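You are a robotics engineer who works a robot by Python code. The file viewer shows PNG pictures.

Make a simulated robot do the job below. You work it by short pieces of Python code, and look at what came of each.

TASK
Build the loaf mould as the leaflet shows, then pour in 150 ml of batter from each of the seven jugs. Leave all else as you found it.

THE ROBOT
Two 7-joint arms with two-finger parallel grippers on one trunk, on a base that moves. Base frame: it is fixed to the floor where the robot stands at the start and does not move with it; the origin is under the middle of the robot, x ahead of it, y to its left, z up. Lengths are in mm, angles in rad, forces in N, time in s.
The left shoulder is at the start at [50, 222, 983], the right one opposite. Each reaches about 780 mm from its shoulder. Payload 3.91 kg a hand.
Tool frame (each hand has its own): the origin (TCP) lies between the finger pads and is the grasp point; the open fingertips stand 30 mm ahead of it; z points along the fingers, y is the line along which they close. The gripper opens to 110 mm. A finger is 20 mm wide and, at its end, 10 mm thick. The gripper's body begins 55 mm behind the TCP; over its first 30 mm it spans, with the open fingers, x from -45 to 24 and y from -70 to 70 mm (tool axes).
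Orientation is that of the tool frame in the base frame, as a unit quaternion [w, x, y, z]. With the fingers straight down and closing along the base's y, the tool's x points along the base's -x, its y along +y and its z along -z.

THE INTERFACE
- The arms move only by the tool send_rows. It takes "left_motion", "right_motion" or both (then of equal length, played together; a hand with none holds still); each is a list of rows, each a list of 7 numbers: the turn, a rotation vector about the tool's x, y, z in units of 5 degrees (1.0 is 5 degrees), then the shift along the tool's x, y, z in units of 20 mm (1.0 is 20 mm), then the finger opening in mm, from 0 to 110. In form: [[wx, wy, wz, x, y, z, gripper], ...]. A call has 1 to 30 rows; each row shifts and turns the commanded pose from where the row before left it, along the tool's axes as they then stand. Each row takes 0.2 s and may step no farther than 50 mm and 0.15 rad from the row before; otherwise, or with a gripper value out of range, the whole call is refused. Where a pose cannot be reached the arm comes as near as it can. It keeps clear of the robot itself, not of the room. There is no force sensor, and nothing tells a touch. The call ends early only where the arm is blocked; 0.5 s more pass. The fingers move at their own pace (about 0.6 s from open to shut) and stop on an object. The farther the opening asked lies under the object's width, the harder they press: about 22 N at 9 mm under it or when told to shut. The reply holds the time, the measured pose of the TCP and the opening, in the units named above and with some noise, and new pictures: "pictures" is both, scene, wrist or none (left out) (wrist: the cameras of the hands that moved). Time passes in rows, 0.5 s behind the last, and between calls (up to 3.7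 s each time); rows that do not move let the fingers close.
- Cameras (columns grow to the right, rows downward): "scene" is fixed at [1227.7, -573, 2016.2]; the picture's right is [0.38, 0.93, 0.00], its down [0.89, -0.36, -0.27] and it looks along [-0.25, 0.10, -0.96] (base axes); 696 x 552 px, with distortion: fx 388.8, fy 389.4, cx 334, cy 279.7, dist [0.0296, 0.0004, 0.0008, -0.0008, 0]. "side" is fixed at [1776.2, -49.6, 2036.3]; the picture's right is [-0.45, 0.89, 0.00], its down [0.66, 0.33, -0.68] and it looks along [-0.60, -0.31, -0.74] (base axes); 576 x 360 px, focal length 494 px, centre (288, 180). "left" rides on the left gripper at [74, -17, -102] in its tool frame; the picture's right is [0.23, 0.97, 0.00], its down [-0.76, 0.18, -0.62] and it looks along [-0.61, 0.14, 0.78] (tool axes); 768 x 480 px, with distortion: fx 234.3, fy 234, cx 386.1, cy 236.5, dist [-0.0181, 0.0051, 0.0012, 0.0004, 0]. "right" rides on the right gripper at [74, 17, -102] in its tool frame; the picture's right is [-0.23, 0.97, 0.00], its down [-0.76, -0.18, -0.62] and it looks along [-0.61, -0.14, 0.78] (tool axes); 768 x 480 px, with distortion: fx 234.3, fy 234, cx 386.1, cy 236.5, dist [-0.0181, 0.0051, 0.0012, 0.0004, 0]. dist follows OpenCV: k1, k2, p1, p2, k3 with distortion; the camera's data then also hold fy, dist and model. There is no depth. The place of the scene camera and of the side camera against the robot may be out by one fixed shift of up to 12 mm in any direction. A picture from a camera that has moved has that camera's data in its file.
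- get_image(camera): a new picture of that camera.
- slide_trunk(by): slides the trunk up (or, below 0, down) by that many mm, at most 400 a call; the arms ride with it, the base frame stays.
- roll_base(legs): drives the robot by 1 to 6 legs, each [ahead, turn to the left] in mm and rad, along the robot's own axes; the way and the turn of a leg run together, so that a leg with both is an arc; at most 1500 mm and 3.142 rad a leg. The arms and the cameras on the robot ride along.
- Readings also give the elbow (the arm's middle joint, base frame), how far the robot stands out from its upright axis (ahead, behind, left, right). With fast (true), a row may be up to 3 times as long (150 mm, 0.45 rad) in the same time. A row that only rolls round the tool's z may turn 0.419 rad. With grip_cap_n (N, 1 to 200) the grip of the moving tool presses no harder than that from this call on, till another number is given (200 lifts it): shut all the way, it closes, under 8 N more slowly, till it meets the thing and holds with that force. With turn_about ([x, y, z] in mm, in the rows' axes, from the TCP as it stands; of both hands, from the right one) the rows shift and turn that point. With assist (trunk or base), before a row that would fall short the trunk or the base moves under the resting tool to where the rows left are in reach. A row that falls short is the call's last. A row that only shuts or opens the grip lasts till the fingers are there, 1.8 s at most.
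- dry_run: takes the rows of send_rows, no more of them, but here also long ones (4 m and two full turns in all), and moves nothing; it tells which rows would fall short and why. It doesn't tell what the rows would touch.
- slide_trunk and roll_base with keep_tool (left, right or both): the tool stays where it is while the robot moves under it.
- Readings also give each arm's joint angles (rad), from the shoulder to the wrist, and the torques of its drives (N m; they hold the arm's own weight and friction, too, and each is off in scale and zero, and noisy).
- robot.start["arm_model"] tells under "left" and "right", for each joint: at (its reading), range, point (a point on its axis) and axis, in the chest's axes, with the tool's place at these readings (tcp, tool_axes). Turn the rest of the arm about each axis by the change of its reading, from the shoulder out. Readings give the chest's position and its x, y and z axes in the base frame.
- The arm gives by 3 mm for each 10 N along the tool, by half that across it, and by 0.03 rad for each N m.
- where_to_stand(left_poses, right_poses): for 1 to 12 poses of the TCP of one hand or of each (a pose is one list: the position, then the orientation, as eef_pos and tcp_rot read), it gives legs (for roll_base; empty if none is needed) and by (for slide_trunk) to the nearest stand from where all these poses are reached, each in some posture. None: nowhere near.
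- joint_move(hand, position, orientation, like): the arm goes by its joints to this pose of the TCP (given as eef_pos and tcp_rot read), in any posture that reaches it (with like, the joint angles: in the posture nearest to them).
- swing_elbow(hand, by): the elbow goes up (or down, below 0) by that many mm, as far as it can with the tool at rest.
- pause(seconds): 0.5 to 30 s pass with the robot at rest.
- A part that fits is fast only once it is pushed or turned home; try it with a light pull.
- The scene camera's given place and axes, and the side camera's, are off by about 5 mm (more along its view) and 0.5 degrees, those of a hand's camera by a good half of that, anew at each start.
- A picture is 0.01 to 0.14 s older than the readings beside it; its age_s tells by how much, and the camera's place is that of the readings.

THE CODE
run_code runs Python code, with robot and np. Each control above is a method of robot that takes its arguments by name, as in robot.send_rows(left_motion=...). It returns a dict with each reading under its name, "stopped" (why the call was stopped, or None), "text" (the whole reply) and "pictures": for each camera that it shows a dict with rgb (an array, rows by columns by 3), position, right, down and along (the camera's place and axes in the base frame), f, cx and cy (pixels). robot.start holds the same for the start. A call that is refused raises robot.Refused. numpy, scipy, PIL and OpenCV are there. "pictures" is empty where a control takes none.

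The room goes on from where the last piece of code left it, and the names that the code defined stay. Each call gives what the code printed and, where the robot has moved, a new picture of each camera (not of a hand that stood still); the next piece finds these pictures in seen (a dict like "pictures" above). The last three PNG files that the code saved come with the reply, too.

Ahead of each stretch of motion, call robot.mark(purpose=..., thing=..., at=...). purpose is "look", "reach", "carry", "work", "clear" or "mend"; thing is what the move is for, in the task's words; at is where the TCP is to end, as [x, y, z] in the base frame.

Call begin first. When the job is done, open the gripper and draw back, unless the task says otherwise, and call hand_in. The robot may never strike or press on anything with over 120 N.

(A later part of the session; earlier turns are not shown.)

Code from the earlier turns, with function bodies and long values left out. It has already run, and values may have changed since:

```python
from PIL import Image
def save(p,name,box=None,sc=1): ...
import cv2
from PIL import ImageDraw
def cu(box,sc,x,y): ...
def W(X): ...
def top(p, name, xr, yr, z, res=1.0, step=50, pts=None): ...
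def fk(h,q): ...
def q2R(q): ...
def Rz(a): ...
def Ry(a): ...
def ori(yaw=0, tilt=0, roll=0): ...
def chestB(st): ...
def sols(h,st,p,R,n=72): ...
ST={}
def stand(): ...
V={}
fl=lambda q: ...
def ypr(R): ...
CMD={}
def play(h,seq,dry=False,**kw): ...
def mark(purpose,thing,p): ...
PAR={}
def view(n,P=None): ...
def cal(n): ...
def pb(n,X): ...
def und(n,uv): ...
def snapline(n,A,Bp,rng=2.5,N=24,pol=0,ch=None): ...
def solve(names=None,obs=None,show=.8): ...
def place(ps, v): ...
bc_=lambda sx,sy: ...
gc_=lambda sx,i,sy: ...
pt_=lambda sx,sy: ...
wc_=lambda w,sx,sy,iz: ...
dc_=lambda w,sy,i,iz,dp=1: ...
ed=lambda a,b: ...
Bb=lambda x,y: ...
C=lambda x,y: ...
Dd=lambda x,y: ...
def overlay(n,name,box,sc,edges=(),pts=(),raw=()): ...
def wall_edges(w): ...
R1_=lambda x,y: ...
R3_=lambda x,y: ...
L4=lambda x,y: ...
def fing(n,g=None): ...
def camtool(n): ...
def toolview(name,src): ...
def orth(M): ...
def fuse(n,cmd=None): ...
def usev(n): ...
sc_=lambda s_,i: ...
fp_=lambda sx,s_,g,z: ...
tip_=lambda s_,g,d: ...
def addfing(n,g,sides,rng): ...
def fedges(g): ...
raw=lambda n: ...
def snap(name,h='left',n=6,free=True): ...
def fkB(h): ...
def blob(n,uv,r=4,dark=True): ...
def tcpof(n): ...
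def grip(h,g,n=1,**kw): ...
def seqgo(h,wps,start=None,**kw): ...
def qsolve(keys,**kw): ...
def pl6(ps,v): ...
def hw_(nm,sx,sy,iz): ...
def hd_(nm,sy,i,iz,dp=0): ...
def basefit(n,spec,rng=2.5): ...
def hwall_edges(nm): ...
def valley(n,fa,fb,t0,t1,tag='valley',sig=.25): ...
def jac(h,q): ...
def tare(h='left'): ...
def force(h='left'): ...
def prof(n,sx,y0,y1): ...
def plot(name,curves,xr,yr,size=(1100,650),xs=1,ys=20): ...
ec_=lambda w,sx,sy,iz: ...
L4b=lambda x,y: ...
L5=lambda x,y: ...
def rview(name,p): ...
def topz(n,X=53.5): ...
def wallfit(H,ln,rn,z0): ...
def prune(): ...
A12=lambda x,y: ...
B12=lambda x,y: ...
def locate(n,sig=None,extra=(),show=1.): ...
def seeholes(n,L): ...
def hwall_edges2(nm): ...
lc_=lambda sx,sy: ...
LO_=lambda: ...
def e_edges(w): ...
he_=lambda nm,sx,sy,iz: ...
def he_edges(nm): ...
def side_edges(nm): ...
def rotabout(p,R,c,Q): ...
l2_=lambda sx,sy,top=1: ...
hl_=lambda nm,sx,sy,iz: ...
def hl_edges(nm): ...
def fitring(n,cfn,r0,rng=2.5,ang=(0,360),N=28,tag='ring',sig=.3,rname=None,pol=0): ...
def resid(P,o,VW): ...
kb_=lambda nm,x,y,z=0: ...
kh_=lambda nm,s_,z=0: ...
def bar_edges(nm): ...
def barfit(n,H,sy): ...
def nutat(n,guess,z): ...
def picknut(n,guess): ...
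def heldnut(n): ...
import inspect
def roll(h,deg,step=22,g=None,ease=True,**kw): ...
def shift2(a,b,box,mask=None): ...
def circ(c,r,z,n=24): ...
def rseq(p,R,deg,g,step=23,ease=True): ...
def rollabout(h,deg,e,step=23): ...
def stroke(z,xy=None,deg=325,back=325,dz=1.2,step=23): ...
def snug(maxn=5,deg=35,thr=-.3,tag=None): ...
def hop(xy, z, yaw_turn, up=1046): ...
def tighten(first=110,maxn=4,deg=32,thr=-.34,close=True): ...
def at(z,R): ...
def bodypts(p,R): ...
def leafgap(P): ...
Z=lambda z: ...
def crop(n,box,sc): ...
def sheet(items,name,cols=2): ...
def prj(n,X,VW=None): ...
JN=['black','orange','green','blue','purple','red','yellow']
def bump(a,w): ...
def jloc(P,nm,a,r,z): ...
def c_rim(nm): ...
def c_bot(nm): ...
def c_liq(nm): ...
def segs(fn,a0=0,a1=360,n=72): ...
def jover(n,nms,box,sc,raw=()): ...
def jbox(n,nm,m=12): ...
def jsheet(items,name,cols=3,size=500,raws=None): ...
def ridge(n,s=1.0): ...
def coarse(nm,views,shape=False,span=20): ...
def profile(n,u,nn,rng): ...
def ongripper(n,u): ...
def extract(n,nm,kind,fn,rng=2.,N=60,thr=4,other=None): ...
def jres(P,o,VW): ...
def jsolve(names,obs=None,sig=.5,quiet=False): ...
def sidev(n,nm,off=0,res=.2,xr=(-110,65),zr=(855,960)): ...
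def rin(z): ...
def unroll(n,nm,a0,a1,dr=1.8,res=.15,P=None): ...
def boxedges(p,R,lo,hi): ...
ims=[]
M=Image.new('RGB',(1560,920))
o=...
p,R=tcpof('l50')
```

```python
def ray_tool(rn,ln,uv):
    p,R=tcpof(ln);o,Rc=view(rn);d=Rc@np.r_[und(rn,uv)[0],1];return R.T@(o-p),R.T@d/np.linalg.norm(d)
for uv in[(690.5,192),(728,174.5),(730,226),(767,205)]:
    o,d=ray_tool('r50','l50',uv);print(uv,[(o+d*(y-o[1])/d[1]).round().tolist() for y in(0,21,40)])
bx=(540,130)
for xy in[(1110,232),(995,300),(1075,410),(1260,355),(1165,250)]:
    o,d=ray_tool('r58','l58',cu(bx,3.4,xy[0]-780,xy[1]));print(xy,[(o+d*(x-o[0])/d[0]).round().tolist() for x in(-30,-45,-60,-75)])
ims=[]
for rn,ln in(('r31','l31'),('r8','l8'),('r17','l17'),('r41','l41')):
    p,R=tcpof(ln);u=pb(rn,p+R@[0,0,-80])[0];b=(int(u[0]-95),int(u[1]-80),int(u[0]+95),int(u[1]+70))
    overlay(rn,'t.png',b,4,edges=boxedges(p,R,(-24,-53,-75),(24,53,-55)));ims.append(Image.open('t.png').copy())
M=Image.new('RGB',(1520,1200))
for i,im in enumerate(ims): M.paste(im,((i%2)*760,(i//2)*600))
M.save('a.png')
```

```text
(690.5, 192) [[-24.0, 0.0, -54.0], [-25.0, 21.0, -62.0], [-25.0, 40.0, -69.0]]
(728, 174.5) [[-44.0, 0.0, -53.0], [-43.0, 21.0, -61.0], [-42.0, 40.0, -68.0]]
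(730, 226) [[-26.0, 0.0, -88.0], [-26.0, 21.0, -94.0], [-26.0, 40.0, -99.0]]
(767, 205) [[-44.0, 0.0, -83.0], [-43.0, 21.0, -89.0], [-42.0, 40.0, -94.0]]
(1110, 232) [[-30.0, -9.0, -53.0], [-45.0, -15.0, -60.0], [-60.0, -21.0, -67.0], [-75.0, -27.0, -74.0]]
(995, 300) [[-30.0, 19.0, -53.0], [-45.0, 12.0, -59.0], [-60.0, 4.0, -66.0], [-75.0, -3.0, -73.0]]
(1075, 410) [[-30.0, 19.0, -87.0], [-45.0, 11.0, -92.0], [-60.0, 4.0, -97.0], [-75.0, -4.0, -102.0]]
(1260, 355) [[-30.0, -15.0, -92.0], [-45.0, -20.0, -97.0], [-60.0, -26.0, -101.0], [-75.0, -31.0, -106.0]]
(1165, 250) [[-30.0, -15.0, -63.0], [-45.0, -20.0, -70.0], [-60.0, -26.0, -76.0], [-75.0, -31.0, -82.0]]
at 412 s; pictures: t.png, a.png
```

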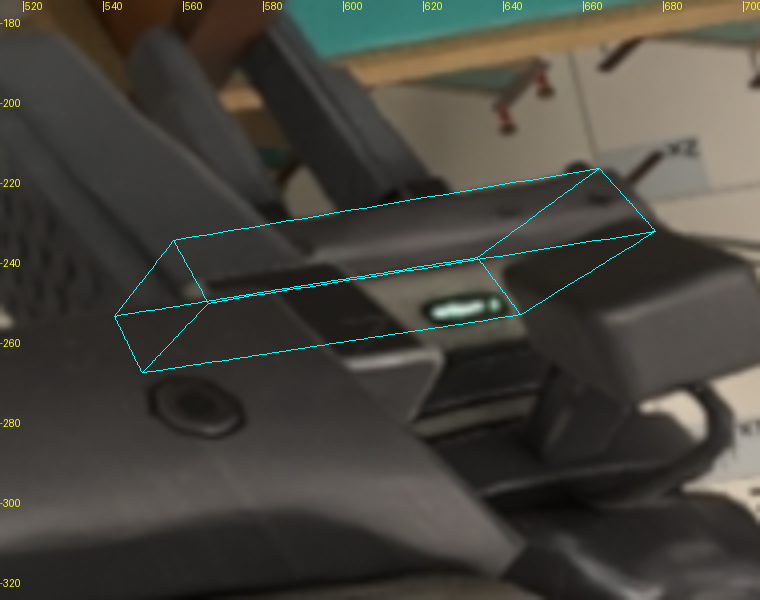

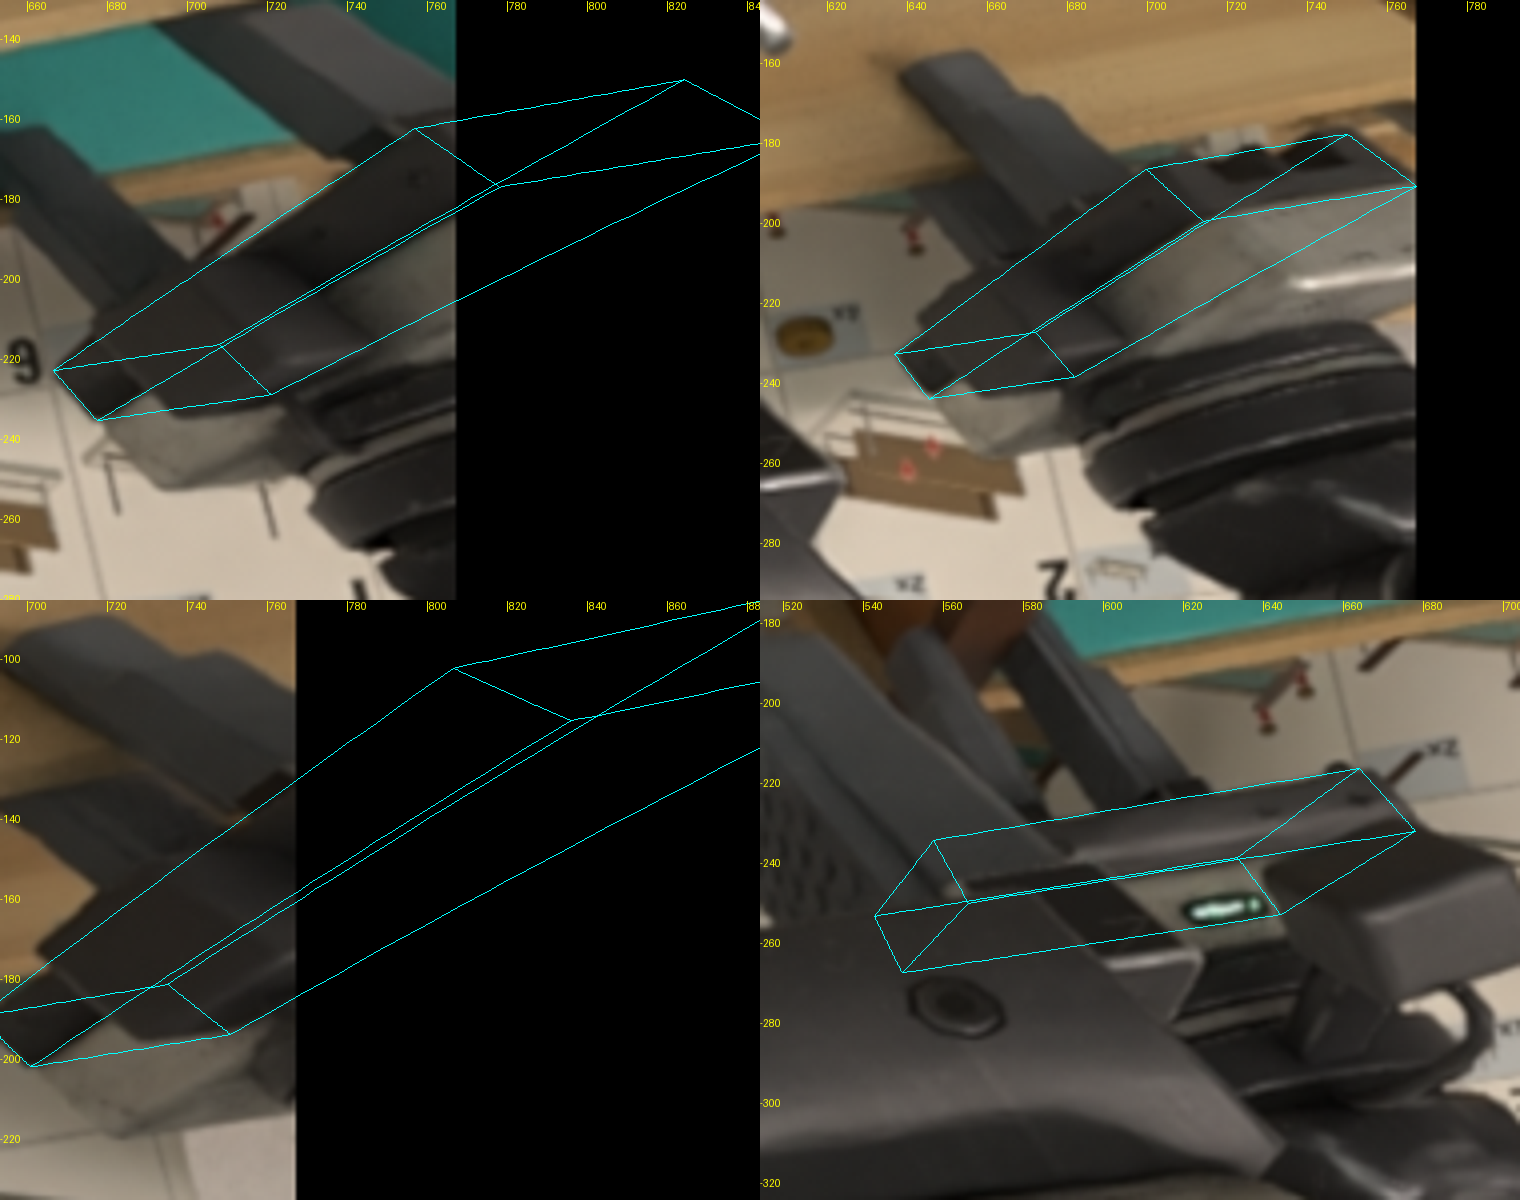

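```python
def boxpts(lo,hi,st=6):
    ax=[np.linspace(a,b,max(2,int(np.ceil((b-a)/st))+1)) for a,b in zip(lo,hi)];G=np.stack(np.meshgrid(*ax,indexing='ij'),-1).reshape(-1,3)
    return G[((G==np.array(lo))|(G==np.array(hi))).any(1)]
def cylpts(r,z0,z1,st=10):
    t=np.linspace(0,2*np.pi,int(2*np.pi*r/st),endpoint=False);return np.array([[r*np.cos(a),r*np.sin(a),z] for a in t for z in np.linspace(z0,z1,int((z1-z0)/st)+2)])
def fingpts(g):
    P=np.vstack([boxpts((-10,g/2,10),(10,g/2+10,30),4),boxpts((-10,g/2,-50),(10,g/2+14,10),5),boxpts((-12,g/2-2,-57),(12,g/2+15,-50),5)]);return np.vstack([P,P*[1,-1,1]])
def bodyP(h='right'):
    cy=17 if h=='right' else -17
    return np.vstack([boxpts((-24,-54,-105),(24,54,-55),7),boxpts((-45,-17,-93),(-24,17,-57),7),boxpts((58,cy-22,-135),(102,cy+22,-88),9),cylpts(48,-150,-100),cylpts(58,-235,-150,16)])
BODY=bodyP()
def sdbox(P,lo,hi):
    c=(np.array(lo)+hi)/2;d=np.abs(P-c)-(np.array(hi)-lo)/2;return np.linalg.norm(np.clip(d,0,None),axis=1)+np.clip(d.max(1),None,0)
HP=np.array([(-42,-5),(-70,-5),(-80,-10),(-88,-22),(-94,-38),(-98,-53)],float)
HD=np.vstack([np.linspace(HP[i],HP[i+1],8) for i in range(5)])
def sdjug(Q,parts=False):
    r=np.hypot(Q[:,0],Q[:,1]);a=np.degrees(np.arctan2(Q[:,1],Q[:,0]));z=Q[:,2]
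    ro=44.7+.054*np.clip(z,-83,0)+8.9*bump(a,29.5)*np.clip(1+z/35,0,1);d=np.c_[r-ro,np.abs(z+41.7)-41.7];db=np.linalg.norm(np.clip(d,0,None),axis=1)+np.clip(d.max(1),None,0)
    dh=np.linalg.norm(Q[:,None,[0,2]]-HD,axis=2).min(1);dh=np.hypot(np.clip(dh-2.2,0,None),np.clip(np.abs(Q[:,1])-15,0,None))
    return (db,dh) if parts else np.minimum(db,dh)
def Jpose(nm): j=PAR['j_'+nm];return np.r_[j[:2],946.3],Rz(j[2])
JP=np.vstack([np.array([[(44.7+.054*z+8.9*bump(a,29.5)*max(0,1+z/35))*np.cos(np.radians(a)),(44.7+.054*z+8.9*bump(a,29.5)*max(0,1+z/35))*np.sin(np.radians(a)),z] for a in np.arange(0,360,9.) for z in(0,-15,-30,-50,-70,-83.3)],float),np.array([[r*np.cos(a),r*np.sin(a),-83.3] for r in(12,26) for a in np.arange(0,6.28,.4)]),np.array([[x,y,z] for x,z in HD[::2] for y in(-15,0,15)])])
CLOTH=[((-130,-735,860),(80,-525,925)),((75,-892,860),(285,-685,925)),((225,-815,860),(361,-560,925))]
def envd(P,skip=(),detail=False):
    D={}
    D['wall']=361-P[:,0];D['shelf']=sdbox(P,(140,-1200,1378),(370,900,1700))
    if 'bench' not in skip: D['bench']=sdbox(P,(-122,-889,500),(361,660,863))
    m=[sdbox(P,(-91,-175,863),(90,186,883)),sdbox(P,(37,-161,883),(55,172,977)),sdbox(P,(-55,-161,883),(-37,172,977)),sdbox(P,(-55,-143,883),(55,-124,977)),sdbox(P,(-55,136,883),(55,154,977)),sdbox(P,(-88,-155,977),(87,-130,989)),sdbox(P,(-88,141,977),(87,166,989))]
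    m+=[sdbox(P,(x-15,y-15,883),(x+15,y+15,1008)) for x in(-71.8,70.2) for y in(-142.4,153.3)];D['mould']=np.min(m,0)
    nrm=np.array([-267,0,125])/np.hypot(267,125);d=(P-[114,0,863])@nrm
    D['leaf']=np.sqrt(np.clip(d,0,None)**2+np.clip(P[:,1]-216,0,None)**2+np.clip(-208-P[:,1],0,None)**2+np.clip(P[:,2]-1140,0,None)**2)
    D['cloth']=np.min([sdbox(P,*c) for c in CLOTH],0)
    for nm in JN:
        if nm in skip: continue
        c,R=Jpose(nm);Q=(P-c)@R;near=np.linalg.norm(Q-[-25,0,-40],axis=1)<150
        D[nm]=sdjug(Q[near]) if near.any() else np.array([60.])
    D={k:v.min() for k,v in D.items() if k not in skip};k=min(D,key=D.get)
    return D if detail else (round(D[k],1),k)
def grasp(gam=0,al=27,d=42,s=12):
    R=ori(gam,al);return np.array([0,0,-d])-s*R[:,2],R
def tool(J,G): return J[0]+J[1]@G[0],J[1]@G[1]
GR={nm:grasp() for nm in JN};GR['yellow']=grasp(45,12,48,6)
for nm in JN:
    G=GR[nm];p,R=tool(Jpose(nm),G);F=fingpts(102);Q=G[0]+F@G[1].T;Qb=G[0]+BODY@G[1].T
    print(nm,p.round(1),ypr(R).round(1),'fingers',envd(p+F@R.T,(nm,)),'body',envd(p+BODY@R.T,(nm,)),'own',[round(x.min(),1) for x in sdjug(Q,True)],[round(x.min(),1) for x in sdjug(Qb,True)])
# volume below a level plane through the lip
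g=np.mgrid[-46:54:.5,-46:46:.5,-81.8:0:.5].reshape(3,-1).T+.25;r=np.hypot(g[:,0],g[:,1]);a=np.degrees(np.arctan2(g[:,1],g[:,0]))
ins=r<42.9+.054*g[:,2];insp=r<42.9+.054*g[:,2]+8.9*bump(a,29.5)*np.clip(1+g[:,2]/30,0,1)**2
VOX=g[insp];VOX0=g[ins]
def vol(th,xl=51.8,h=0,X=None):
    X=VOX if X is None else X;t=np.radians(th);return (((X[:,2])*np.cos(t)-(X[:,0]-xl)*np.sin(t))<h).sum()*.125/1000
print('full',(VOX[:,2]<-39).sum()*.125/1000)
for th in(35,37,40,45,50,54,56,58,60,62,64,66): print(th,round(vol(th),1),round(vol(th,42.9,0,VOX0),1),round(vol(th,51.8,1)-vol(th),1))
```

```text
black [  -6.5 -242.6  915. ] [  6.6 -27.    0. ] fingers (np.float64(6.6), 'mould') body (np.float64(30.6), 'mould') own [np.float64(7.1), np.float64(35.7)] [np.float64(9.8), np.float64(9.7)]
orange [ -31.  -415.4  915. ] [-81.5 -27.   -0. ] fingers (np.float64(9.5), 'blue') body (np.float64(0.8), 'black') own [np.float64(7.1), np.float64(35.7)] [np.float64(9.8), np.float64(9.7)]
green [ 173.4 -341.9  915. ] [-13.7 -27.   -0. ] fingers (np.float64(13.5), 'blue') body (np.float64(18.2), 'black') own [np.float64(7.1), np.float64(35.7)] [np.float64(9.8), np.float64(9.7)]
blue [ 126.6 -458.3  915. ] [ -3.1 -27.    0. ] fingers (np.float64(12.3), 'purple') body (np.float64(0.8), 'orange') own [np.float64(7.1), np.float64(35.7)] [np.float64(9.8), np.float64(9.7)]
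purple [ 160.4 -579.   915. ] [ 90. -27.   0.] fingers (np.float64(-0.4), 'cloth') body (np.float64(22.1), 'cloth') own [np.float64(7.1), np.float64(35.7)] [np.float64(9.8), np.float64(9.7)]
red [  -9.2 -801.   915. ] [ 91.3 -27.    0. ] fingers (np.float64(18.9), 'cloth') body (np.float64(40.5), 'cloth') own [np.float64(7.1), np.float64(35.7)] [np.float64(9.8), np.float64(9.7)]
yellow [ 302.7 -325.3  904.2] [-38.5 -12.    0. ] fingers (np.float64(7.8), 'wall') body (np.float64(7.1), 'leaf') own [np.float64(6.4), np.float64(7.1)] [np.float64(6.7), np.float64(9.5)]
full 212.3705
35 229.7 261.6 6.6
37 215.5 249.9 6.8
40 193.1 231.2 7.0
45 153.8 196.0 5.2
50 114.8 159.7 6.5
54 88.2 132.0 5.8
56 76.2 119.1 5.5
58 65.1 106.8 5.2
60 54.8 95.1 4.8
62 45.4 84.1 4.4
64 36.8 73.7 3.9
66 29.0 63.9 3.5
at 412 s; pictures: none, as the robot has not moved
```

```python
GR={nm:grasp(0,24,43,11) for nm in JN};GR['yellow']=grasp(45,12,47,6)
pts=[]
for nm in('purple','red','orange'):
    p,R=tool(Jpose(nm),GR[nm]);pts+=list((p+fingpts(100)@R.T)[::25])
top(cal('SC0'),'a.png',(-140,380),(-900,-380),890,res=.6,pts=pts)
LIP=np.array([52.6,0,0])
def pourJ(lip,phi,th):
    R=Rz(phi)@Ry(th);return np.array(lip,float)-R@LIP,R
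def best(st,p,R,h='right',f=lambda q:q[5]<0,n=36):
    c,Rc=chestB(st);o=[(x[2],x[0],Rc@x[1]+c) for x in sols(h,st,p,R,n) if f(x[0])];o=[x for x in o if x[2][2]>1040]
    return max(o,key=lambda x:x[0]) if o else None
def keys(nm,phi,lipxy):
    J=Jpose(nm);G=GR[nm]
    return [tool(J,G),tool((J[0]+[0,0,160],J[1]),G),tool(pourJ(np.r_[lipxy,1045],phi,28),G),tool(pourJ(np.r_[lipxy,1012],phi,62),G)]
st=stand()
for nm in JN[:4]:
  for phi in(90,-90):
    print(nm,phi)
    for p,R in keys(nm,phi,(0,-20)):
        b=best(st,p,R);print('    ',None if b is None else (round(b[0],2),b[1].round(2).tolist(),b[2].round().tolist()))
```

```text
black 90
     (np.float64(0.52), [1.57, 1.08, -1.98, 1.99, 1.06, -0.89, 0.83], [-286.0, -424.0, 1196.0])
     (np.float64(0.45), [2.14, 1.1, -2.09, 2.06, 1.53, -1.12, 0.67], [-312.0, -424.0, 1276.0])
     (np.float64(0.61), [1.96, 0.45, -1.96, 1.75, 1.85, -1.37, -0.54], [-162.0, -302.0, 1301.0])
     (np.float64(0.38), [2.07, -0.01, -2.19, 1.58, 1.87, -1.63, -0.41], [-132.0, -174.0, 1336.0])
black -90
     (np.float64(0.52), [1.57, 1.08, -1.98, 1.99, 1.06, -0.89, 0.83], [-286.0, -424.0, 1196.0])
     (np.float64(0.45), [2.14, 1.1, -2.09, 2.06, 1.53, -1.12, 0.67], [-312.0, -424.0, 1276.0])
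     (np.float64(0.38), [2.16, 0.02, -2.18, 1.59, 2.28, -1.01, 2.58], [-146.0, -182.0, 1359.0])
     (np.float64(0.57), [1.75, 0.51, -1.82, 1.76, 2.12, -0.84, 2.43], [-157.0, -318.0, 1247.0])
orange 90
     (np.float64(0.62), [1.4, 1.13, -1.73, 1.68, 1.05, -1.39, 1.92], [-302.0, -429.0, 1176.0])
     (np.float64(0.41), [-0.74, 2.15, 0.6, 1.75, 1.53, -1.39, 1.84], [-313.0, -410.0, 1319.0])
     (np.float64(0.61), [1.96, 0.45, -1.96, 1.75, 1.85, -1.37, -0.54], [-162.0, -302.0, 1301.0])
     (np.float64(0.38), [2.07, -0.01, -2.19, 1.58, 1.87, -1.63, -0.41], [-132.0, -174.0, 1336.0])
orange -90
     (np.float64(0.62), [1.4, 1.13, -1.73, 1.68, 1.05, -1.39, 1.92], [-302.0, -429.0, 1176.0])
     (np.float64(0.41), [-0.74, 2.15, 0.6, 1.75, 1.53, -1.39, 1.84], [-313.0, -410.0, 1319.0])
     (np.float64(0.38), [2.16, 0.02, -2.18, 1.59, 2.28, -1.01, 2.58], [-146.0, -182.0, 1359.0])
     (np.float64(0.57), [1.75, 0.51, -1.82, 1.76, 2.12, -0.84, 2.43], [-157.0, -318.0, 1247.0])
green 90
     (np.float64(0.91), [1.3, 0.63, -1.45, 0.94, 1.24, -1.02, 0.45], [-184.0, -345.0, 1138.0])
     (np.float64(0.79), [1.72, 0.67, -1.71, 1.03, 1.52, -1.21, 0.45], [-187.0, -357.0, 1238.0])
     (np.float64(0.61), [1.96, 0.45, -1.96, 1.75, 1.85, -1.37, -0.54], [-162.0, -302.0, 1301.0])
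     (np.float64(0.38), [2.07, -0.01, -2.19, 1.58, 1.87, -1.63, -0.41], [-132.0, -174.0, 1336.0])
green -90
     (np.float64(0.91), [1.3, 0.63, -1.45, 0.94, 1.24, -1.02, 0.45], [-184.0, -345.0, 1138.0])
     (np.float64(0.79), [1.72, 0.67, -1.71, 1.03, 1.52, -1.21, 0.45], [-187.0, -357.0, 1238.0])
     (np.float64(0.38), [2.16, 0.02, -2.18, 1.59, 2.28, -1.01, 2.58], [-146.0, -182.0, 1359.0])
     (np.float64(0.57), [1.75, 0.51, -1.82, 1.76, 2.12, -0.84, 2.43], [-157.0, -318.0, 1247.0])
blue 90
     (np.float64(0.76), [1.36, 0.81, -1.63, 0.8, 1.68, -0.91, -0.16], [-221.0, -383.0, 1157.0])
     (np.float64(0.82), [1.74, 0.87, -1.75, 0.9, 1.72, -1.19, -0.1], [-232.0, -393.0, 1235.0])
     (np.float64(0.61), [1.96, 0.45, -1.96, 1.75, 1.85, -1.37, -0.54], [-162.0, -302.0, 1301.0])
     (np.float64(0.38), [2.07, -0.01, -2.19, 1.58, 1.87, -1.63, -0.41], [-132.0, -174.0, 1336.0])
blue -90
     (np.float64(0.76), [1.36, 0.81, -1.63, 0.8, 1.68, -0.91, -0.16], [-221.0, -383.0, 1157.0])
     (np.float64(0.82), [1.74, 0.87, -1.75, 0.9, 1.72, -1.19, -0.1], [-232.0, -393.0, 1235.0])
     (np.float64(0.38), [2.16, 0.02, -2.18, 1.59, 2.28, -1.01, 2.58], [-146.0, -182.0, 1359.0])
     (np.float64(0.57), [1.75, 0.51, -1.82, 1.76, 2.12, -0.84, 2.43], [-157.0, -318.0, 1247.0])
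at 412 s; pictures: a.png
```

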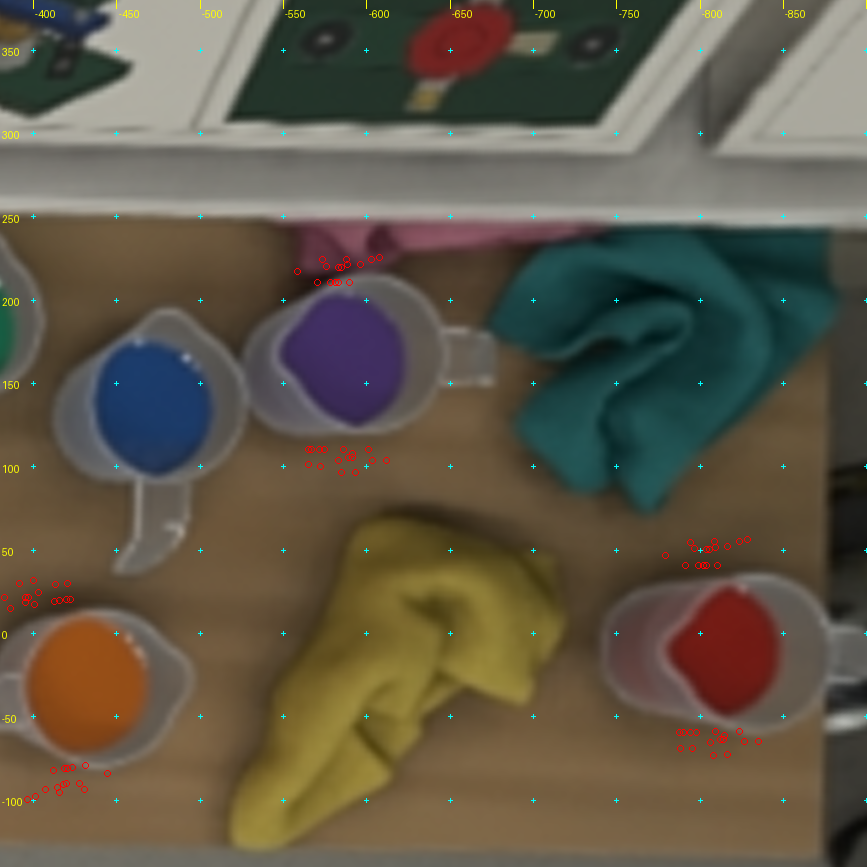

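```python
import time
nat=lambda q:q[5]<0 and q[2]<0 and q[1]<1.5
def score(st,K,h='right',f=nat):
    m=9
    for p,R in K:
        b=best(st,p,R,h,f,n=24)
        if b is None: return -1
        m=min(m,b[0])
    return m
t0=time.time()
K2={'purple':keys('purple',90,(0,-40)),'red':keys('red',90,(0,-40))[:2],'yellow':keys('yellow',-90,(0,-50)),'yellow+':keys('yellow',90,(0,-50))}
for hd in(0,15,30,45,60,75,90):
    row=[]
    for Y in(-150,-225,-300,-375,-450,-525):
        s2=np.array([-412,Y,hd,1202.]);row.append('/'.join('%d'%(100*score(s2,K)) if score(s2,K)>0 else '--' for K in K2.values()))
    print(hd,'   '.join(r.ljust(12) for r in row))
print(time.time()-t0)
```

```text
0 --/--/--/--    --/19/--/--    --/24/--/--    --/41/--/--    --/44/--/--    --/56/--/-- 
15 22/--/--/--    4/--/--/--     --/--/--/--    --/--/--/--    --/--/--/--    --/--/--/-- 
30 --/--/28/13    --/--/24/5     --/--/38/--    --/--/--/--    --/--/--/--    --/--/--/-- 
45 --/--/6/10     --/--/22/5     --/--/29/--    --/--/30/--    --/--/33/--    --/--/--/-- 
60 --/--/--/--    --/--/--/--    --/--/--/--    --/--/25/--    --/--/37/--    --/--/44/-- 
75 --/--/--/--    --/--/--/--    --/--/--/--    --/--/--/--    --/--/--/--    --/--/28/-- 
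90 --/--/--/--    --/--/--/--    --/--/--/--    --/--/--/--    --/--/--/--    --/--/--/-- 
2.123159170150757
at 412 s; pictures: none, as the robot has not moved
```

```python
def table(Ks,h='right',f=nat,hds=(0,15,30,45,60,75,90),Ys=(-150,-225,-300,-375,-450,-525),X=-412,z=1202.):
    print(list(Ks),Ys)
    for hd in hds:
        print(str(hd).rjust(4),'  '.join('/'.join((lambda v:'%2d'%(100*v) if v>0 else '--')(score(np.array([X,Y,hd,z]),K,h,f)) for K in Ks.values()) for Y in Ys))
table({nm:keys(nm,90,(0,-40))[:2] for nm in('purple','red','yellow')})
table({'%d'%ph:keys('purple',ph,(0,-40))[2:] for ph in(90,45,0,-90)})
table({'y%d'%ph:keys('yellow',ph,(0,-40))[2:] for ph in(90,0,-45,-90)})
```

```text
['purple', 'red', 'yellow'] (-150, -225, -300, -375, -450, -525)
   0 --/--/--  43/19/--  51/24/--  57/41/--  67/44/--  68/56/--
  15 30/--/--  47/--/--  51/--/--  53/--/--  71/--/--  71/--/--
  30 --/--/48  --/--/50  --/--/50  --/--/--  62/--/--  62/--/--
  45 --/--/35  --/--/43  --/--/37  --/--/47  --/--/43  --/--/--
  60 --/--/--  --/--/--  --/--/--  --/--/30  --/--/37  --/--/46
  75 --/--/--  --/--/--  --/--/--  --/--/--  --/--/--  --/--/28
  90 --/--/--  --/--/--  --/--/--  --/--/--  --/--/--  --/--/--
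['90', '45', '0', '-90'] (-150, -225, -300, -375, -450, -525)
   0  1/ 1/20/ 9  --/--/--/--  --/--/--/--  --/--/--/--  --/--/--/--  --/--/--/--
  15 22/27/41/17   4/ 8/33/ 6  --/--/--/--  --/--/--/--  --/--/--/--  --/--/--/--
  30 23/32/49/ 5  24/25/48/ 8  10/11/39/ 8  --/--/--/--  --/--/--/--  --/--/--/--
  45 19/18/25/20  27/33/51/16  16/29/48/ 6   4/12/45/ 6  --/--/--/--  --/--/--/--
  60 --/--/ 3/--  18/18/27/20  16/27/54/22  17/27/53/10   2/ 8/42/10  --/--/--/--
  75 --/--/--/--  --/--/--/--  11/21/31/--  13/32/45/23   9/21/52/ 9  --/ 0/46/16
  90 --/--/--/--  --/--/--/--  --/--/--/--  --/--/--/--  11/23/52/19   2/21/50/ 3
['y90', 'y0', 'y-45', 'y-90'] (-150, -225, -300, -375, -450, -525)
   0 --/24/36/29  --/--/10/ 1  --/--/--/--  --/--/--/--  --/--/--/--  --/--/--/--
  15  1/36/71/48  --/34/45/37  --/--/17/ 8  --/--/--/--  --/--/--/--  --/--/--/--
  30 11/46/51/29   2/48/76/25  --/40/56/38  --/--/27/16  --/--/--/--  --/--/--/--
  45 13/29/27/ 8   4/52/50/23  --/49/73/31  --/48/70/31  --/--/39/27  --/--/--/--
  60 --/--/--/--   6/28/27/ 6   7/53/48/23  --/58/73/24  --/50/80/34  --/--/54/37
  75 --/--/--/--  --/--/--/--  --/31/--/--   0/56/51/15  --/53/77/29  --/46/80/29
  90 --/--/--/--  --/--/--/--  --/--/--/--  --/--/--/--  --/59/--/--  --/57/72/18
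at 412 s; pictures: none, as the robot has not moved
```

```python
def best(st,p,R,h='right',f=lambda q:q[5]<0,n=36,zmin=1010):
    c,Rc=chestB(st);o=[(x[2],x[0],Rc@x[1]+c) for x in sols(h,st,p,R,n) if f(x[0])];o=[x for x in o if x[2][2]>zmin]
    return max(o,key=lambda x:x[0]) if o else None
anyq=lambda q:q[5]<0
table({nm:keys(nm,90,(0,-40))[:2] for nm in('purple','red','yellow')},f=anyq)
for s2 in([-412,-300,30,1202],[-412,-375,45,1202],[-412,-450,60,1202]):
    print(s2)
    for nm in('purple','red'):
        for p,R in keys(nm,45,(0,-40))[:2]:
            o=[(x[0].round(2).tolist(),round(x[2],2),(chestB(s2)[1]@x[1]+chestB(s2)[0]).round().tolist()) for x in sols('right',s2,p,R,18) if x[0][5]<0]
            print('  ',nm,len(o));[print('       ',x) for x in o if x[1]>.1]
```

```text
1, -2.03, -1.12, -2.68], np.float64(0.22), [27.0, -494.0, 1286.0])
        ([-0.99, 2.43, -0.63, 1.41, -2.38, -0.94, -2.52], np.float64(0.13), [9.0, -547.0, 1308.0])
        ([-0.47, 1.83, -0.25, 1.41, 2.54, -0.88, -1.67], np.float64(0.32), [-70.0, -693.0, 1256.0])
        ([0.15, 1.62, -0.61, 1.41, 2.16, -1.05, -1.47], np.float64(0.7), [-95.0, -717.0, 1206.0])
        ([-0.43, 1.39, 0.25, 1.41, 1.85, -1.25, -1.37], np.float64(0.72), [-113.0, -723.0, 1149.0])
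        ([-0.21, 1.17, 0.31, 1.41, 1.58, -1.48, -1.33], np.float64(0.53), [-123.0, -709.0, 1091.0])
        ([-0.05, 0.97, 0.43, 1.41, 1.32, -1.71, -1.36], np.float64(0.3), [-123.0, -678.0, 1039.0])
   purple 9
        ([1.95, 0.24, 1.76, 1.47, -1.79, -1.72, -2.68], np.float64(0.29), [17.0, -412.0, 1305.0])
        ([2.18, 0.3, 1.97, 1.47, -2.05, -1.49, -2.6], np.float64(0.4), [-3.0, -444.0, 1356.0])
        ([2.4, 0.41, 2.15, 1.47, -2.33, -1.3, -2.46], np.float64(0.41), [-28.0, -490.0, 1391.0])
        ([2.61, 0.56, 2.32, 1.47, -2.65, -1.15, -2.26], np.float64(0.21), [-54.0, -546.0, 1406.0])
        ([0.07, 2.03, -0.48, 1.47, 2.53, -1.2, -1.51], np.float64(0.33), [-114.0, -698.0, 1326.0])
        ([0.39, 1.82, -0.51, 1.47, 2.22, -1.37, -1.33], np.float64(0.64), [-119.0, -723.0, 1268.0])
        ([1.55, 1.66, -1.41, 1.47, 1.95, -1.57, -1.21], np.float64(0.44), [-115.0, -730.0, 1205.0])
        ([-0.13, 1.35, 0.55, 1.47, 1.7, -1.8, -1.15], np.float64(0.21), [-103.0, -716.0, 1145.0])
   red 10
        ([-0.8, 0.82, 1.25, 1.28, 1.4, -1.86, -1.98], np.float64(0.14), [-257.0, -733.0, 1066.0])
        ([2.34, 2.32, -1.89, 1.28, 1.4, -1.86, -1.98], np.float64(0.14), [-257.0, -733.0, 1066.0])
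        ([0.96, 2.02, -1.88, 1.28, 2.6, -1.13, -2.31], np.float64(0.26), [-202.0, -754.0, 1261.0])
        ([1.37, 2.09, -1.96, 1.28, 2.26, -1.27, -2.13], np.float64(0.47), [-237.0, -764.0, 1220.0])
        ([1.73, 2.17, -1.98, 1.28, 1.96, -1.45, -2.02], np.float64(0.39), [-260.0, -764.0, 1170.0])
        ([2.04, 2.25, -1.95, 1.28, 1.68, -1.65, -1.97], np.float64(0.31), [-266.0, -753.0, 1116.0])
   red 7
        ([0.81, 2.28, -1.43, 1.35, 2.53, -1.46, -2.14], np.float64(0.29), [-248.0, -738.0, 1327.0])
        ([1.14, 2.24, -1.42, 1.35, 2.25, -1.62, -1.98], np.float64(0.32), [-268.0, -756.0, 1275.0])
        ([1.49, 2.21, -1.42, 1.35, 2.0, -1.8, -1.86], np.float64(0.2), [-272.0, -765.0, 1218.0])
[-412, -375, 45, 1202]
   purple 18
        ([-0.28, 0.7, 0.94, 1.65, 1.13, -1.88, -1.29], np.float64(0.12), [-111.0, -676.0, 990.0])
        ([2.86, 2.44, -2.2, 1.65, 1.13, -1.88, -1.29], np.float64(0.11), [-111.0, -676.0, 990.0])
        ([1.27, 0.33, 1.78, 1.65, -1.13, -1.88, -2.78], np.float64(0.12), [46.0, -392.0, 1116.0])
        ([1.53, 0.4, 1.93, 1.65, -1.38, -1.64, -2.86], np.float64(0.14), [63.0, -402.0, 1184.0])
        ([1.78, 0.5, 2.06, 1.65, -1.62, -1.38, -2.88], np.float64(0.12), [68.0, -433.0, 1246.0])
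        ([2.04, 0.63, 2.17, 1.65, -1.87, -1.12, -2.84], np.float64(0.17), [63.0, -481.0, 1296.0])
        ([2.3, 0.78, 2.24, 1.65, -2.17, -0.89, -2.7], np.float64(0.3), [48.0, -542.0, 1327.0])
        ([-0.84, 2.36, -0.91, 1.65, -2.17, -0.89, -2.7], np.float64(0.2), [48.0, -542.0, 1327.0])
        ([2.61, 0.94, 2.25, 1.65, -2.59, -0.71, -2.44], np.float64(0.27), [23.0, -606.0, 1336.0])
        ([-0.53, 2.2, -0.89, 1.65, -2.59, -0.71, -2.44], np.float64(0.27), [23.0, -606.0, 1336.0])
        ([0.4, 1.94, -1.25, 1.65, 2.59, -0.71, -1.63], np.float64(0.27), [-39.0, -719.0, 1286.0])
        ([1.14, 1.91, -1.7, 1.65, 2.17, -0.89, -1.37], np.float64(0.66), [-69.0, -752.0, 1233.0])
        ([1.8, 1.99, -2.07, 1.65, 1.86, -1.12, -1.24], np.float64(0.5), [-94.0, -765.0, 1169.0])
        ([-0.89, 1.01, 0.92, 1.65, 1.62, -1.38, -1.19], np.float64(0.26), [-110.0, -755.0, 1102.0])
        ([2.25, 2.13, -2.22, 1.65, 1.62, -1.38, -1.19], np.float64(0.34), [-110.0, -755.0, 1102.0])
        ([-0.56, 0.85, 0.89, 1.65, 1.38, -1.64, -1.21], np.float64(0.37), [-116.0, -724.0, 1039.0])
        ([2.58, 2.29, -2.25, 1.65, 1.38, -1.64, -1.21], np.float64(0.28), [-116.0, -724.0, 1039.0])
   purple 10
        ([1.99, 0.33, 1.64, 1.71, -1.79, -1.71, -2.78], np.float64(0.22), [41.0, -401.0, 1311.0])
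        ([2.26, 0.37, 1.78, 1.71, -2.01, -1.46, -2.69], np.float64(0.31), [19.0, -436.0, 1370.0])
        ([2.53, 0.44, 1.91, 1.71, -2.27, -1.23, -2.54], np.float64(0.44), [-8.0, -489.0, 1412.0])
        ([2.8, 0.54, 2.02, 1.71, -2.59, -1.06, -2.32], np.float64(0.17), [-37.0, -552.0, 1431.0])
        ([0.58, 2.21, -1.04, 1.71, 2.53, -1.09, -1.42], np.float64(0.33), [-101.0, -730.0, 1345.0])
        ([1.0, 2.09, -1.16, 1.71, 2.22, -1.27, -1.21], np.float64(0.47), [-106.0, -761.0, 1280.0])
        ([1.54, 2.02, -1.41, 1.71, 1.97, -1.5, -1.07], np.float64(0.5), [-101.0, -771.0, 1209.0])
        ([-0.99, 1.13, 1.41, 1.71, 1.75, -1.76, -1.0], np.float64(0.16), [-87.0, -757.0, 1139.0])
        ([2.15, 2.02, -1.73, 1.71, 1.75, -1.76, -1.0], np.float64(0.25), [-87.0, -757.0, 1139.0])
   red 10
        ([1.17, 1.05, 2.09, 1.53, -1.51, -1.8, 2.83], np.float64(0.17), [53.0, -600.0, 1141.0])
        ([1.65, 1.15, 1.92, 1.53, -1.75, -1.55, 2.85], np.float64(0.16), [52.0, -620.0, 1203.0])
        ([0.96, 2.32, -2.13, 1.53, 2.75, -0.95, -2.39], np.float64(0.11), [-171.0, -774.0, 1301.0])
        ([1.25, 2.44, -2.07, 1.53, 2.37, -1.09, -2.15], np.float64(0.13), [-220.0, -789.0, 1261.0])
   red 5
        ([2.12, 1.0, 1.24, 1.59, -1.98, -1.83, 2.85], np.float64(0.16), [50.0, -597.0, 1283.0])
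        ([-1.02, 2.14, -1.9, 1.59, -1.98, -1.83, 2.85], np.float64(0.13), [50.0, -597.0, 1283.0])
[-412, -450, 60, 1202]
   purple 16
        ([-0.59, 0.56, 1.19, 1.79, 1.23, -1.8, -1.17], np.float64(0.21), [-107.0, -715.0, 996.0])
        ([1.43, 0.53, 1.92, 1.79, -1.28, -1.73, -2.89], np.float64(0.11), [72.0, -390.0, 1160.0])
        ([2.39, 0.86, 1.98, 1.79, -1.97, -0.92, -2.85], np.float64(0.15), [75.0, -524.0, 1330.0])
        ([-0.75, 2.29, -1.16, 1.79, -1.97, -0.92, -2.85], np.float64(0.15), [75.0, -524.0, 1330.0])
        ([2.8, 0.95, 1.88, 1.79, -2.34, -0.69, -2.64], np.float64(0.17), [54.0, -594.0, 1348.0])
        ([-0.34, 2.19, -1.26, 1.79, -2.34, -0.69, -2.64], np.float64(0.37), [54.0, -594.0, 1348.0])
        ([0.64, 2.12, -1.64, 1.79, 2.73, -0.57, -1.7], np.float64(0.13), [-8.0, -723.0, 1312.0])
        ([1.13, 2.17, -1.83, 1.79, 2.23, -0.74, -1.34], np.float64(0.4), [-41.0, -767.0, 1261.0])
        ([1.56, 2.25, -1.96, 1.79, 1.9, -0.98, -1.17], np.float64(0.31), [-71.0, -789.0, 1196.0])
        ([1.93, 2.36, -2.0, 1.79, 1.66, -1.25, -1.11], np.float64(0.21), [-93.0, -787.0, 1125.0])
        ([-0.89, 0.67, 1.15, 1.79, 1.45, -1.53, -1.11], np.float64(0.26), [-106.0, -762.0, 1055.0])
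   purple 10
        ([1.99, 0.48, 1.51, 1.86, -1.77, -1.73, -2.83], np.float64(0.17), [55.0, -393.0, 1308.0])
        ([2.3, 0.47, 1.59, 1.86, -1.97, -1.46, -2.75], np.float64(0.25), [33.0, -429.0, 1373.0])
        ([2.61, 0.49, 1.66, 1.86, -2.21, -1.22, -2.6], np.float64(0.36), [6.0, -483.0, 1420.0])
        ([0.76, 2.44, -1.33, 1.86, 2.55, -1.0, -1.38], np.float64(0.12), [-88.0, -747.0, 1361.0])
        ([1.12, 2.38, -1.35, 1.86, 2.24, -1.19, -1.15], np.float64(0.19), [-94.0, -783.0, 1294.0])
        ([1.5, 2.33, -1.41, 1.86, 2.0, -1.44, -0.99], np.float64(0.24), [-90.0, -797.0, 1218.0])
        ([1.91, 2.29, -1.5, 1.86, 1.79, -1.7, -0.91], np.float64(0.27), [-76.0, -785.0, 1143.0])
   red 7
        ([1.11, 1.28, 2.28, 1.68, -1.58, -1.71, 2.72], np.float64(0.28), [85.0, -613.0, 1159.0])
        ([2.16, 1.37, 1.49, 1.68, -1.81, -1.45, 2.75], np.float64(0.25), [77.0, -638.0, 1225.0])
        ([-0.98, 1.77, -1.65, 1.68, -1.81, -1.45, 2.75], np.float64(0.17), [77.0, -638.0, 1225.0])
        ([-0.03, 1.89, -2.34, 1.68, -2.07, -1.21, 2.85], np.float64(0.15), [49.0, -671.0, 1281.0])
   red 5
        ([2.65, 1.06, 0.8, 1.74, -2.12, -1.66, 2.82], np.float64(0.19), [62.0, -608.0, 1325.0])
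        ([-0.49, 2.08, -2.34, 1.74, -2.12, -1.66, 2.82], np.float64(0.19), [62.0, -608.0, 1325.0])
at 412 s; pictures: none, as the robot has not moved
```

```python
nat=lambda q:q[5]<0 and q[2]<0 and q[1]<1.45
def pourkeys(G,phi,lip): return [tool(pourJ(np.r_[lip,1045],phi,28),G),tool(pourJ(np.r_[lip,1012],phi,62),G)]
def pickkeys(nm,G): J=Jpose(nm);return [tool(J,G),tool((J[0]+[0,0,110],J[1]),G)]
res=[];t0=time.time()
Gr=grasp(0,12,47,6)
for X in(-412,-440):
 for z in(1202,1150):
  for hd in(0,5,10,15,20,25):
   for Y in range(-300,-120,25):
    s2=np.array([X,Y,hd,z],float);a=max(score(s2,pickkeys('red',GR['red'])),-1);a2=score(s2,pickkeys('red',Gr))
    if max(a,a2)<.05: continue
    b=score(s2,pickkeys('purple',GR['purple']));c=[score(s2,pourkeys(GR['red'],ph,lp)) for ph,lp in((90,(0,-85)),(55,(-12,-85)),(25,(-18,-90)))]
    res.append((min(max(a,a2),b,max(c)),s2.tolist(),round(a,2),round(a2,2),round(b,2),np.round(c,2).tolist()))
res.sort(key=lambda x:-x[0])
for r_ in res[:25]: print(round(r_[0],2),*r_[1:])
print(time.time()-t0)
```

```text
0.34 [-412.0, -150.0, 10.0, 1202.0] -1 0.34 0.43 [0.26, 0.28, 0.36]
0.25 [-412.0, -175.0, 5.0, 1202.0] -1 0.4 0.42 [0.15, 0.16, 0.25]
0.22 [-440.0, -200.0, 10.0, 1202.0] -1 0.32 0.42 [0.13, 0.13, 0.22]
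0.22 [-412.0, -200.0, 10.0, 1202.0] 0.22 -1 0.5 [0.16, 0.18, 0.29]
0.22 [-412.0, -175.0, 10.0, 1202.0] -1 0.22 0.47 [0.21, 0.23, 0.33]
0.21 [-412.0, -200.0, 5.0, 1202.0] 0.27 0.4 0.5 [0.1, 0.1, 0.21]
0.21 [-412.0, -150.0, 5.0, 1150.0] -1 0.26 0.31 [0.18, 0.19, 0.21]
0.2 [-440.0, -225.0, 10.0, 1202.0] 0.23 0.3 0.48 [0.07, 0.06, 0.2]
0.2 [-412.0, -150.0, 10.0, 1150.0] -1 0.2 0.34 [0.25, 0.21, 0.27]
0.19 [-440.0, -175.0, 10.0, 1150.0] -1 0.24 0.3 [0.19, 0.17, 0.17]
0.18 [-412.0, -200.0, 5.0, 1150.0] 0.18 0.18 0.45 [0.05, 0.07, 0.2]
0.18 [-412.0, -175.0, 5.0, 1150.0] -1 0.21 0.4 [0.12, 0.13, 0.18]
0.17 [-440.0, -150.0, 20.0, 1150.0] -1 0.17 0.29 [0.26, 0.22, 0.24]
0.17 [-412.0, -175.0, 0.0, 1150.0] -1 0.28 0.21 [0.03, 0.04, 0.17]
0.17 [-440.0, -200.0, 10.0, 1150.0] 0.12 0.22 0.36 [0.13, 0.1, 0.17]
0.15 [-412.0, -225.0, 5.0, 1202.0] 0.31 0.25 0.55 [0.02, 0.03, 0.15]
0.14 [-440.0, -150.0, 15.0, 1150.0] -1 0.14 0.29 [0.22, 0.2, 0.27]
0.14 [-440.0, -225.0, 10.0, 1150.0] 0.14 0.07 0.4 [0.05, 0.03, 0.14]
0.13 [-412.0, -200.0, 10.0, 1150.0] 0.13 -1 0.41 [0.14, 0.16, 0.2]
0.13 [-412.0, -225.0, 5.0, 1150.0] 0.2 0.16 0.49 [-1.0, -1.0, 0.13]
0.12 [-412.0, -200.0, 0.0, 1202.0] -1 0.37 0.32 [-1.0, 0.0, 0.12]
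0.11 [-440.0, -250.0, 10.0, 1202.0] 0.24 -1 0.51 [0.0, -1.0, 0.11]
0.11 [-440.0, -200.0, 5.0, 1150.0] -1 0.3 0.24 [0.03, 0.02, 0.11]
0.1 [-412.0, -200.0, 0.0, 1150.0] 0.19 0.28 0.38 [-1.0, -1.0, 0.1]
0.07 [-440.0, -225.0, 5.0, 1202.0] 0.28 0.39 0.31 [-1.0, -1.0, 0.07]
5.963122367858887
at 412 s; pictures: none, as the robot has not moved
```

```python
st=stand();c_,Rc_=chestB(st);q0=np.array(ST['right_joint angles'])
pg,Rg=tool(Jpose('black'),GR['black']);pj=np.array([-55,-250,1105.])
for x in sols('right',st,pj,Rg,24):
    if nat(x[0]) and x[2]>.2: print(x[0].round(2),round(x[2],2),(Rc_@x[1]+c_).round())
q1=max([x for x in sols('right',st,pj,Rg,36) if nat(x[0])],key=lambda x:x[2])[0]
for t in np.linspace(0,1,11):
    p,R,Pj=fk('right',q0+(q1-q0)*t);p=Rc_@p+c_;R=Rc_@R
    print(round(t,1),p.round(),ypr(R).round(),(Rc_@Pj[3]+c_).round(),envd(p+np.vstack([BODY,fingpts(110)])@R.T))
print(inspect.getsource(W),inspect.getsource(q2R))
```

```text
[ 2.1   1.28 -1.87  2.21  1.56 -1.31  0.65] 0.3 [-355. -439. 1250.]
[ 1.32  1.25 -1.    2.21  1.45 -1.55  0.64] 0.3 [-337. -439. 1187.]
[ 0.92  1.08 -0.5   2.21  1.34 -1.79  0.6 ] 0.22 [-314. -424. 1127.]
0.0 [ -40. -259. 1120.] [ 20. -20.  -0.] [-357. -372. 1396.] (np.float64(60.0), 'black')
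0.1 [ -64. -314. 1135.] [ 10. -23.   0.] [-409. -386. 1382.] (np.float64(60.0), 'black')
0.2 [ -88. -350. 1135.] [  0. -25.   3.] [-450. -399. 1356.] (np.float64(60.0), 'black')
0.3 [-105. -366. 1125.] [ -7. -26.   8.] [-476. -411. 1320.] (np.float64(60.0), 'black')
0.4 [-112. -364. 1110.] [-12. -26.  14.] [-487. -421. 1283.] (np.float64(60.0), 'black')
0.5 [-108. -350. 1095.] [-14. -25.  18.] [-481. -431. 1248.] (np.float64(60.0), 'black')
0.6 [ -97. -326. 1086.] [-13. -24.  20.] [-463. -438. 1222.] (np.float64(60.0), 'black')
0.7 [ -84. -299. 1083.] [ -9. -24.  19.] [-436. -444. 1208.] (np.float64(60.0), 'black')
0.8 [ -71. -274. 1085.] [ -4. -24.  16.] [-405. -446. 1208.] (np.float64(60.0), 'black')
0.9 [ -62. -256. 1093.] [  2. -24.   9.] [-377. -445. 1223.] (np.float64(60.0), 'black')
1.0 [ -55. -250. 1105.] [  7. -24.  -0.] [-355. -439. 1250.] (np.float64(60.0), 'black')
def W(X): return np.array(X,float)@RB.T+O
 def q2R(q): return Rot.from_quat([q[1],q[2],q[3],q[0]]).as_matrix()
at 412 s; pictures: none, as the robot has not moved
```

```python
p,R=CMD['left'];pl=np.array([-14,185,1135.]);Rl=ori(-90,30)
print(best(st,pl,Rl,'left',fl))
mark('clear','nut',pl)
s=[(p,R,46)]+seqgo('left',[(np.r_[p[:2],1062],R@Rz(-14),46,18,22),(pl,Rl,110,30)],start=(p,R,46),wmax=.14,ease=1.5)
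play('left',s,dry=True);play('left',s)
snap('l84',n=8)
pg,Rg=tool(Jpose('blue'),GR['blue']);pj=pg-Rg[:,2]*165;print(pj)
q1=max([x for x in sols('right',st,pj,Rg,36) if nat(x[0])],key=lambda x:x[2])[0];print(q1)
for t in np.linspace(0,1,9):
    p,R,Pj=fk('right',q0+(q1-q0)*t);p=Rc_@p+c_;R=Rc_@R
    print(round(t,2),p.round(),ypr(R).round(),(Rc_@Pj[3]+c_).round(),envd(p+np.vstack([BODY,fingpts(110)])@R.T))
save(V['l84'],'a.png',None,1.7)
```

```text
(np.float64(0.4016674025621847), array([ 1.33,  1.08, -0.93,  2.11,  1.88, -1.51, -0.34]), array([-128.76,  515.43, 1178.11]))
11 rows every row is in reach
left pos [ -14.4  184.6 1135.9] ypr [-89.29 -30.05  -0.19] grip 109.6 q [1.66, 1.15, -1.33, 2.11, 1.98, -1.34, -0.39] trq [12.07, -1.1, 6.21, -0.98, 0.2, 0.31, -0.07]
   err [-0.42 -0.45  0.9 ] roterr [-0.05  0.16  0.62] chest [-410.5   80.8 1206.8]
l84 read-cmd [-0.42 -0.45  0.9 ] cam-cmd [ 0.62 -0.31  2.41] rot [-0.07  0.16  0.57]
[  60.55 -454.69 1064.08]
[ 1.8   1.14 -1.79  1.32  1.64 -1.17  0.06]
0.0 [ -40. -259. 1120.] [ 20. -20.  -0.] [-357. -372. 1396.] (np.float64(60.0), 'black')
0.12 [ -48. -355. 1147.] [  6. -27.  -0.] [-415. -394. 1372.] (np.float64(60.0), 'black')
0.25 [ -68. -428. 1145.] [ -6. -31.   5.] [-453. -412. 1331.] (np.float64(60.0), 'black')
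0.38 [ -81. -472. 1118.] [-16. -32.  11.] [-469. -426. 1283.] (np.float64(60.0), 'black')
0.5 [ -74. -488. 1080.] [-21. -30.  17.] [-460. -437. 1238.] (np.float64(60.0), 'black')
0.62 [ -49. -483. 1047.] [-22. -28.  19.] [-431. -444. 1205.] (np.float64(60.0), 'black')
0.75 [ -12. -467. 1029.] [-17. -26.  17.] [-390. -446. 1192.] (np.float64(54.8), 'orange')
0.88 [  27. -454. 1034.] [-10. -25.  11.] [-344. -441. 1201.] (np.float64(60.0), 'black')
1.0 [  60. -455. 1064.] [ -3. -24.  -0.] [-305. -430. 1232.] (np.float64(60.0), 'black')
at 415 s; pictures: scene, left, side, a.png
```

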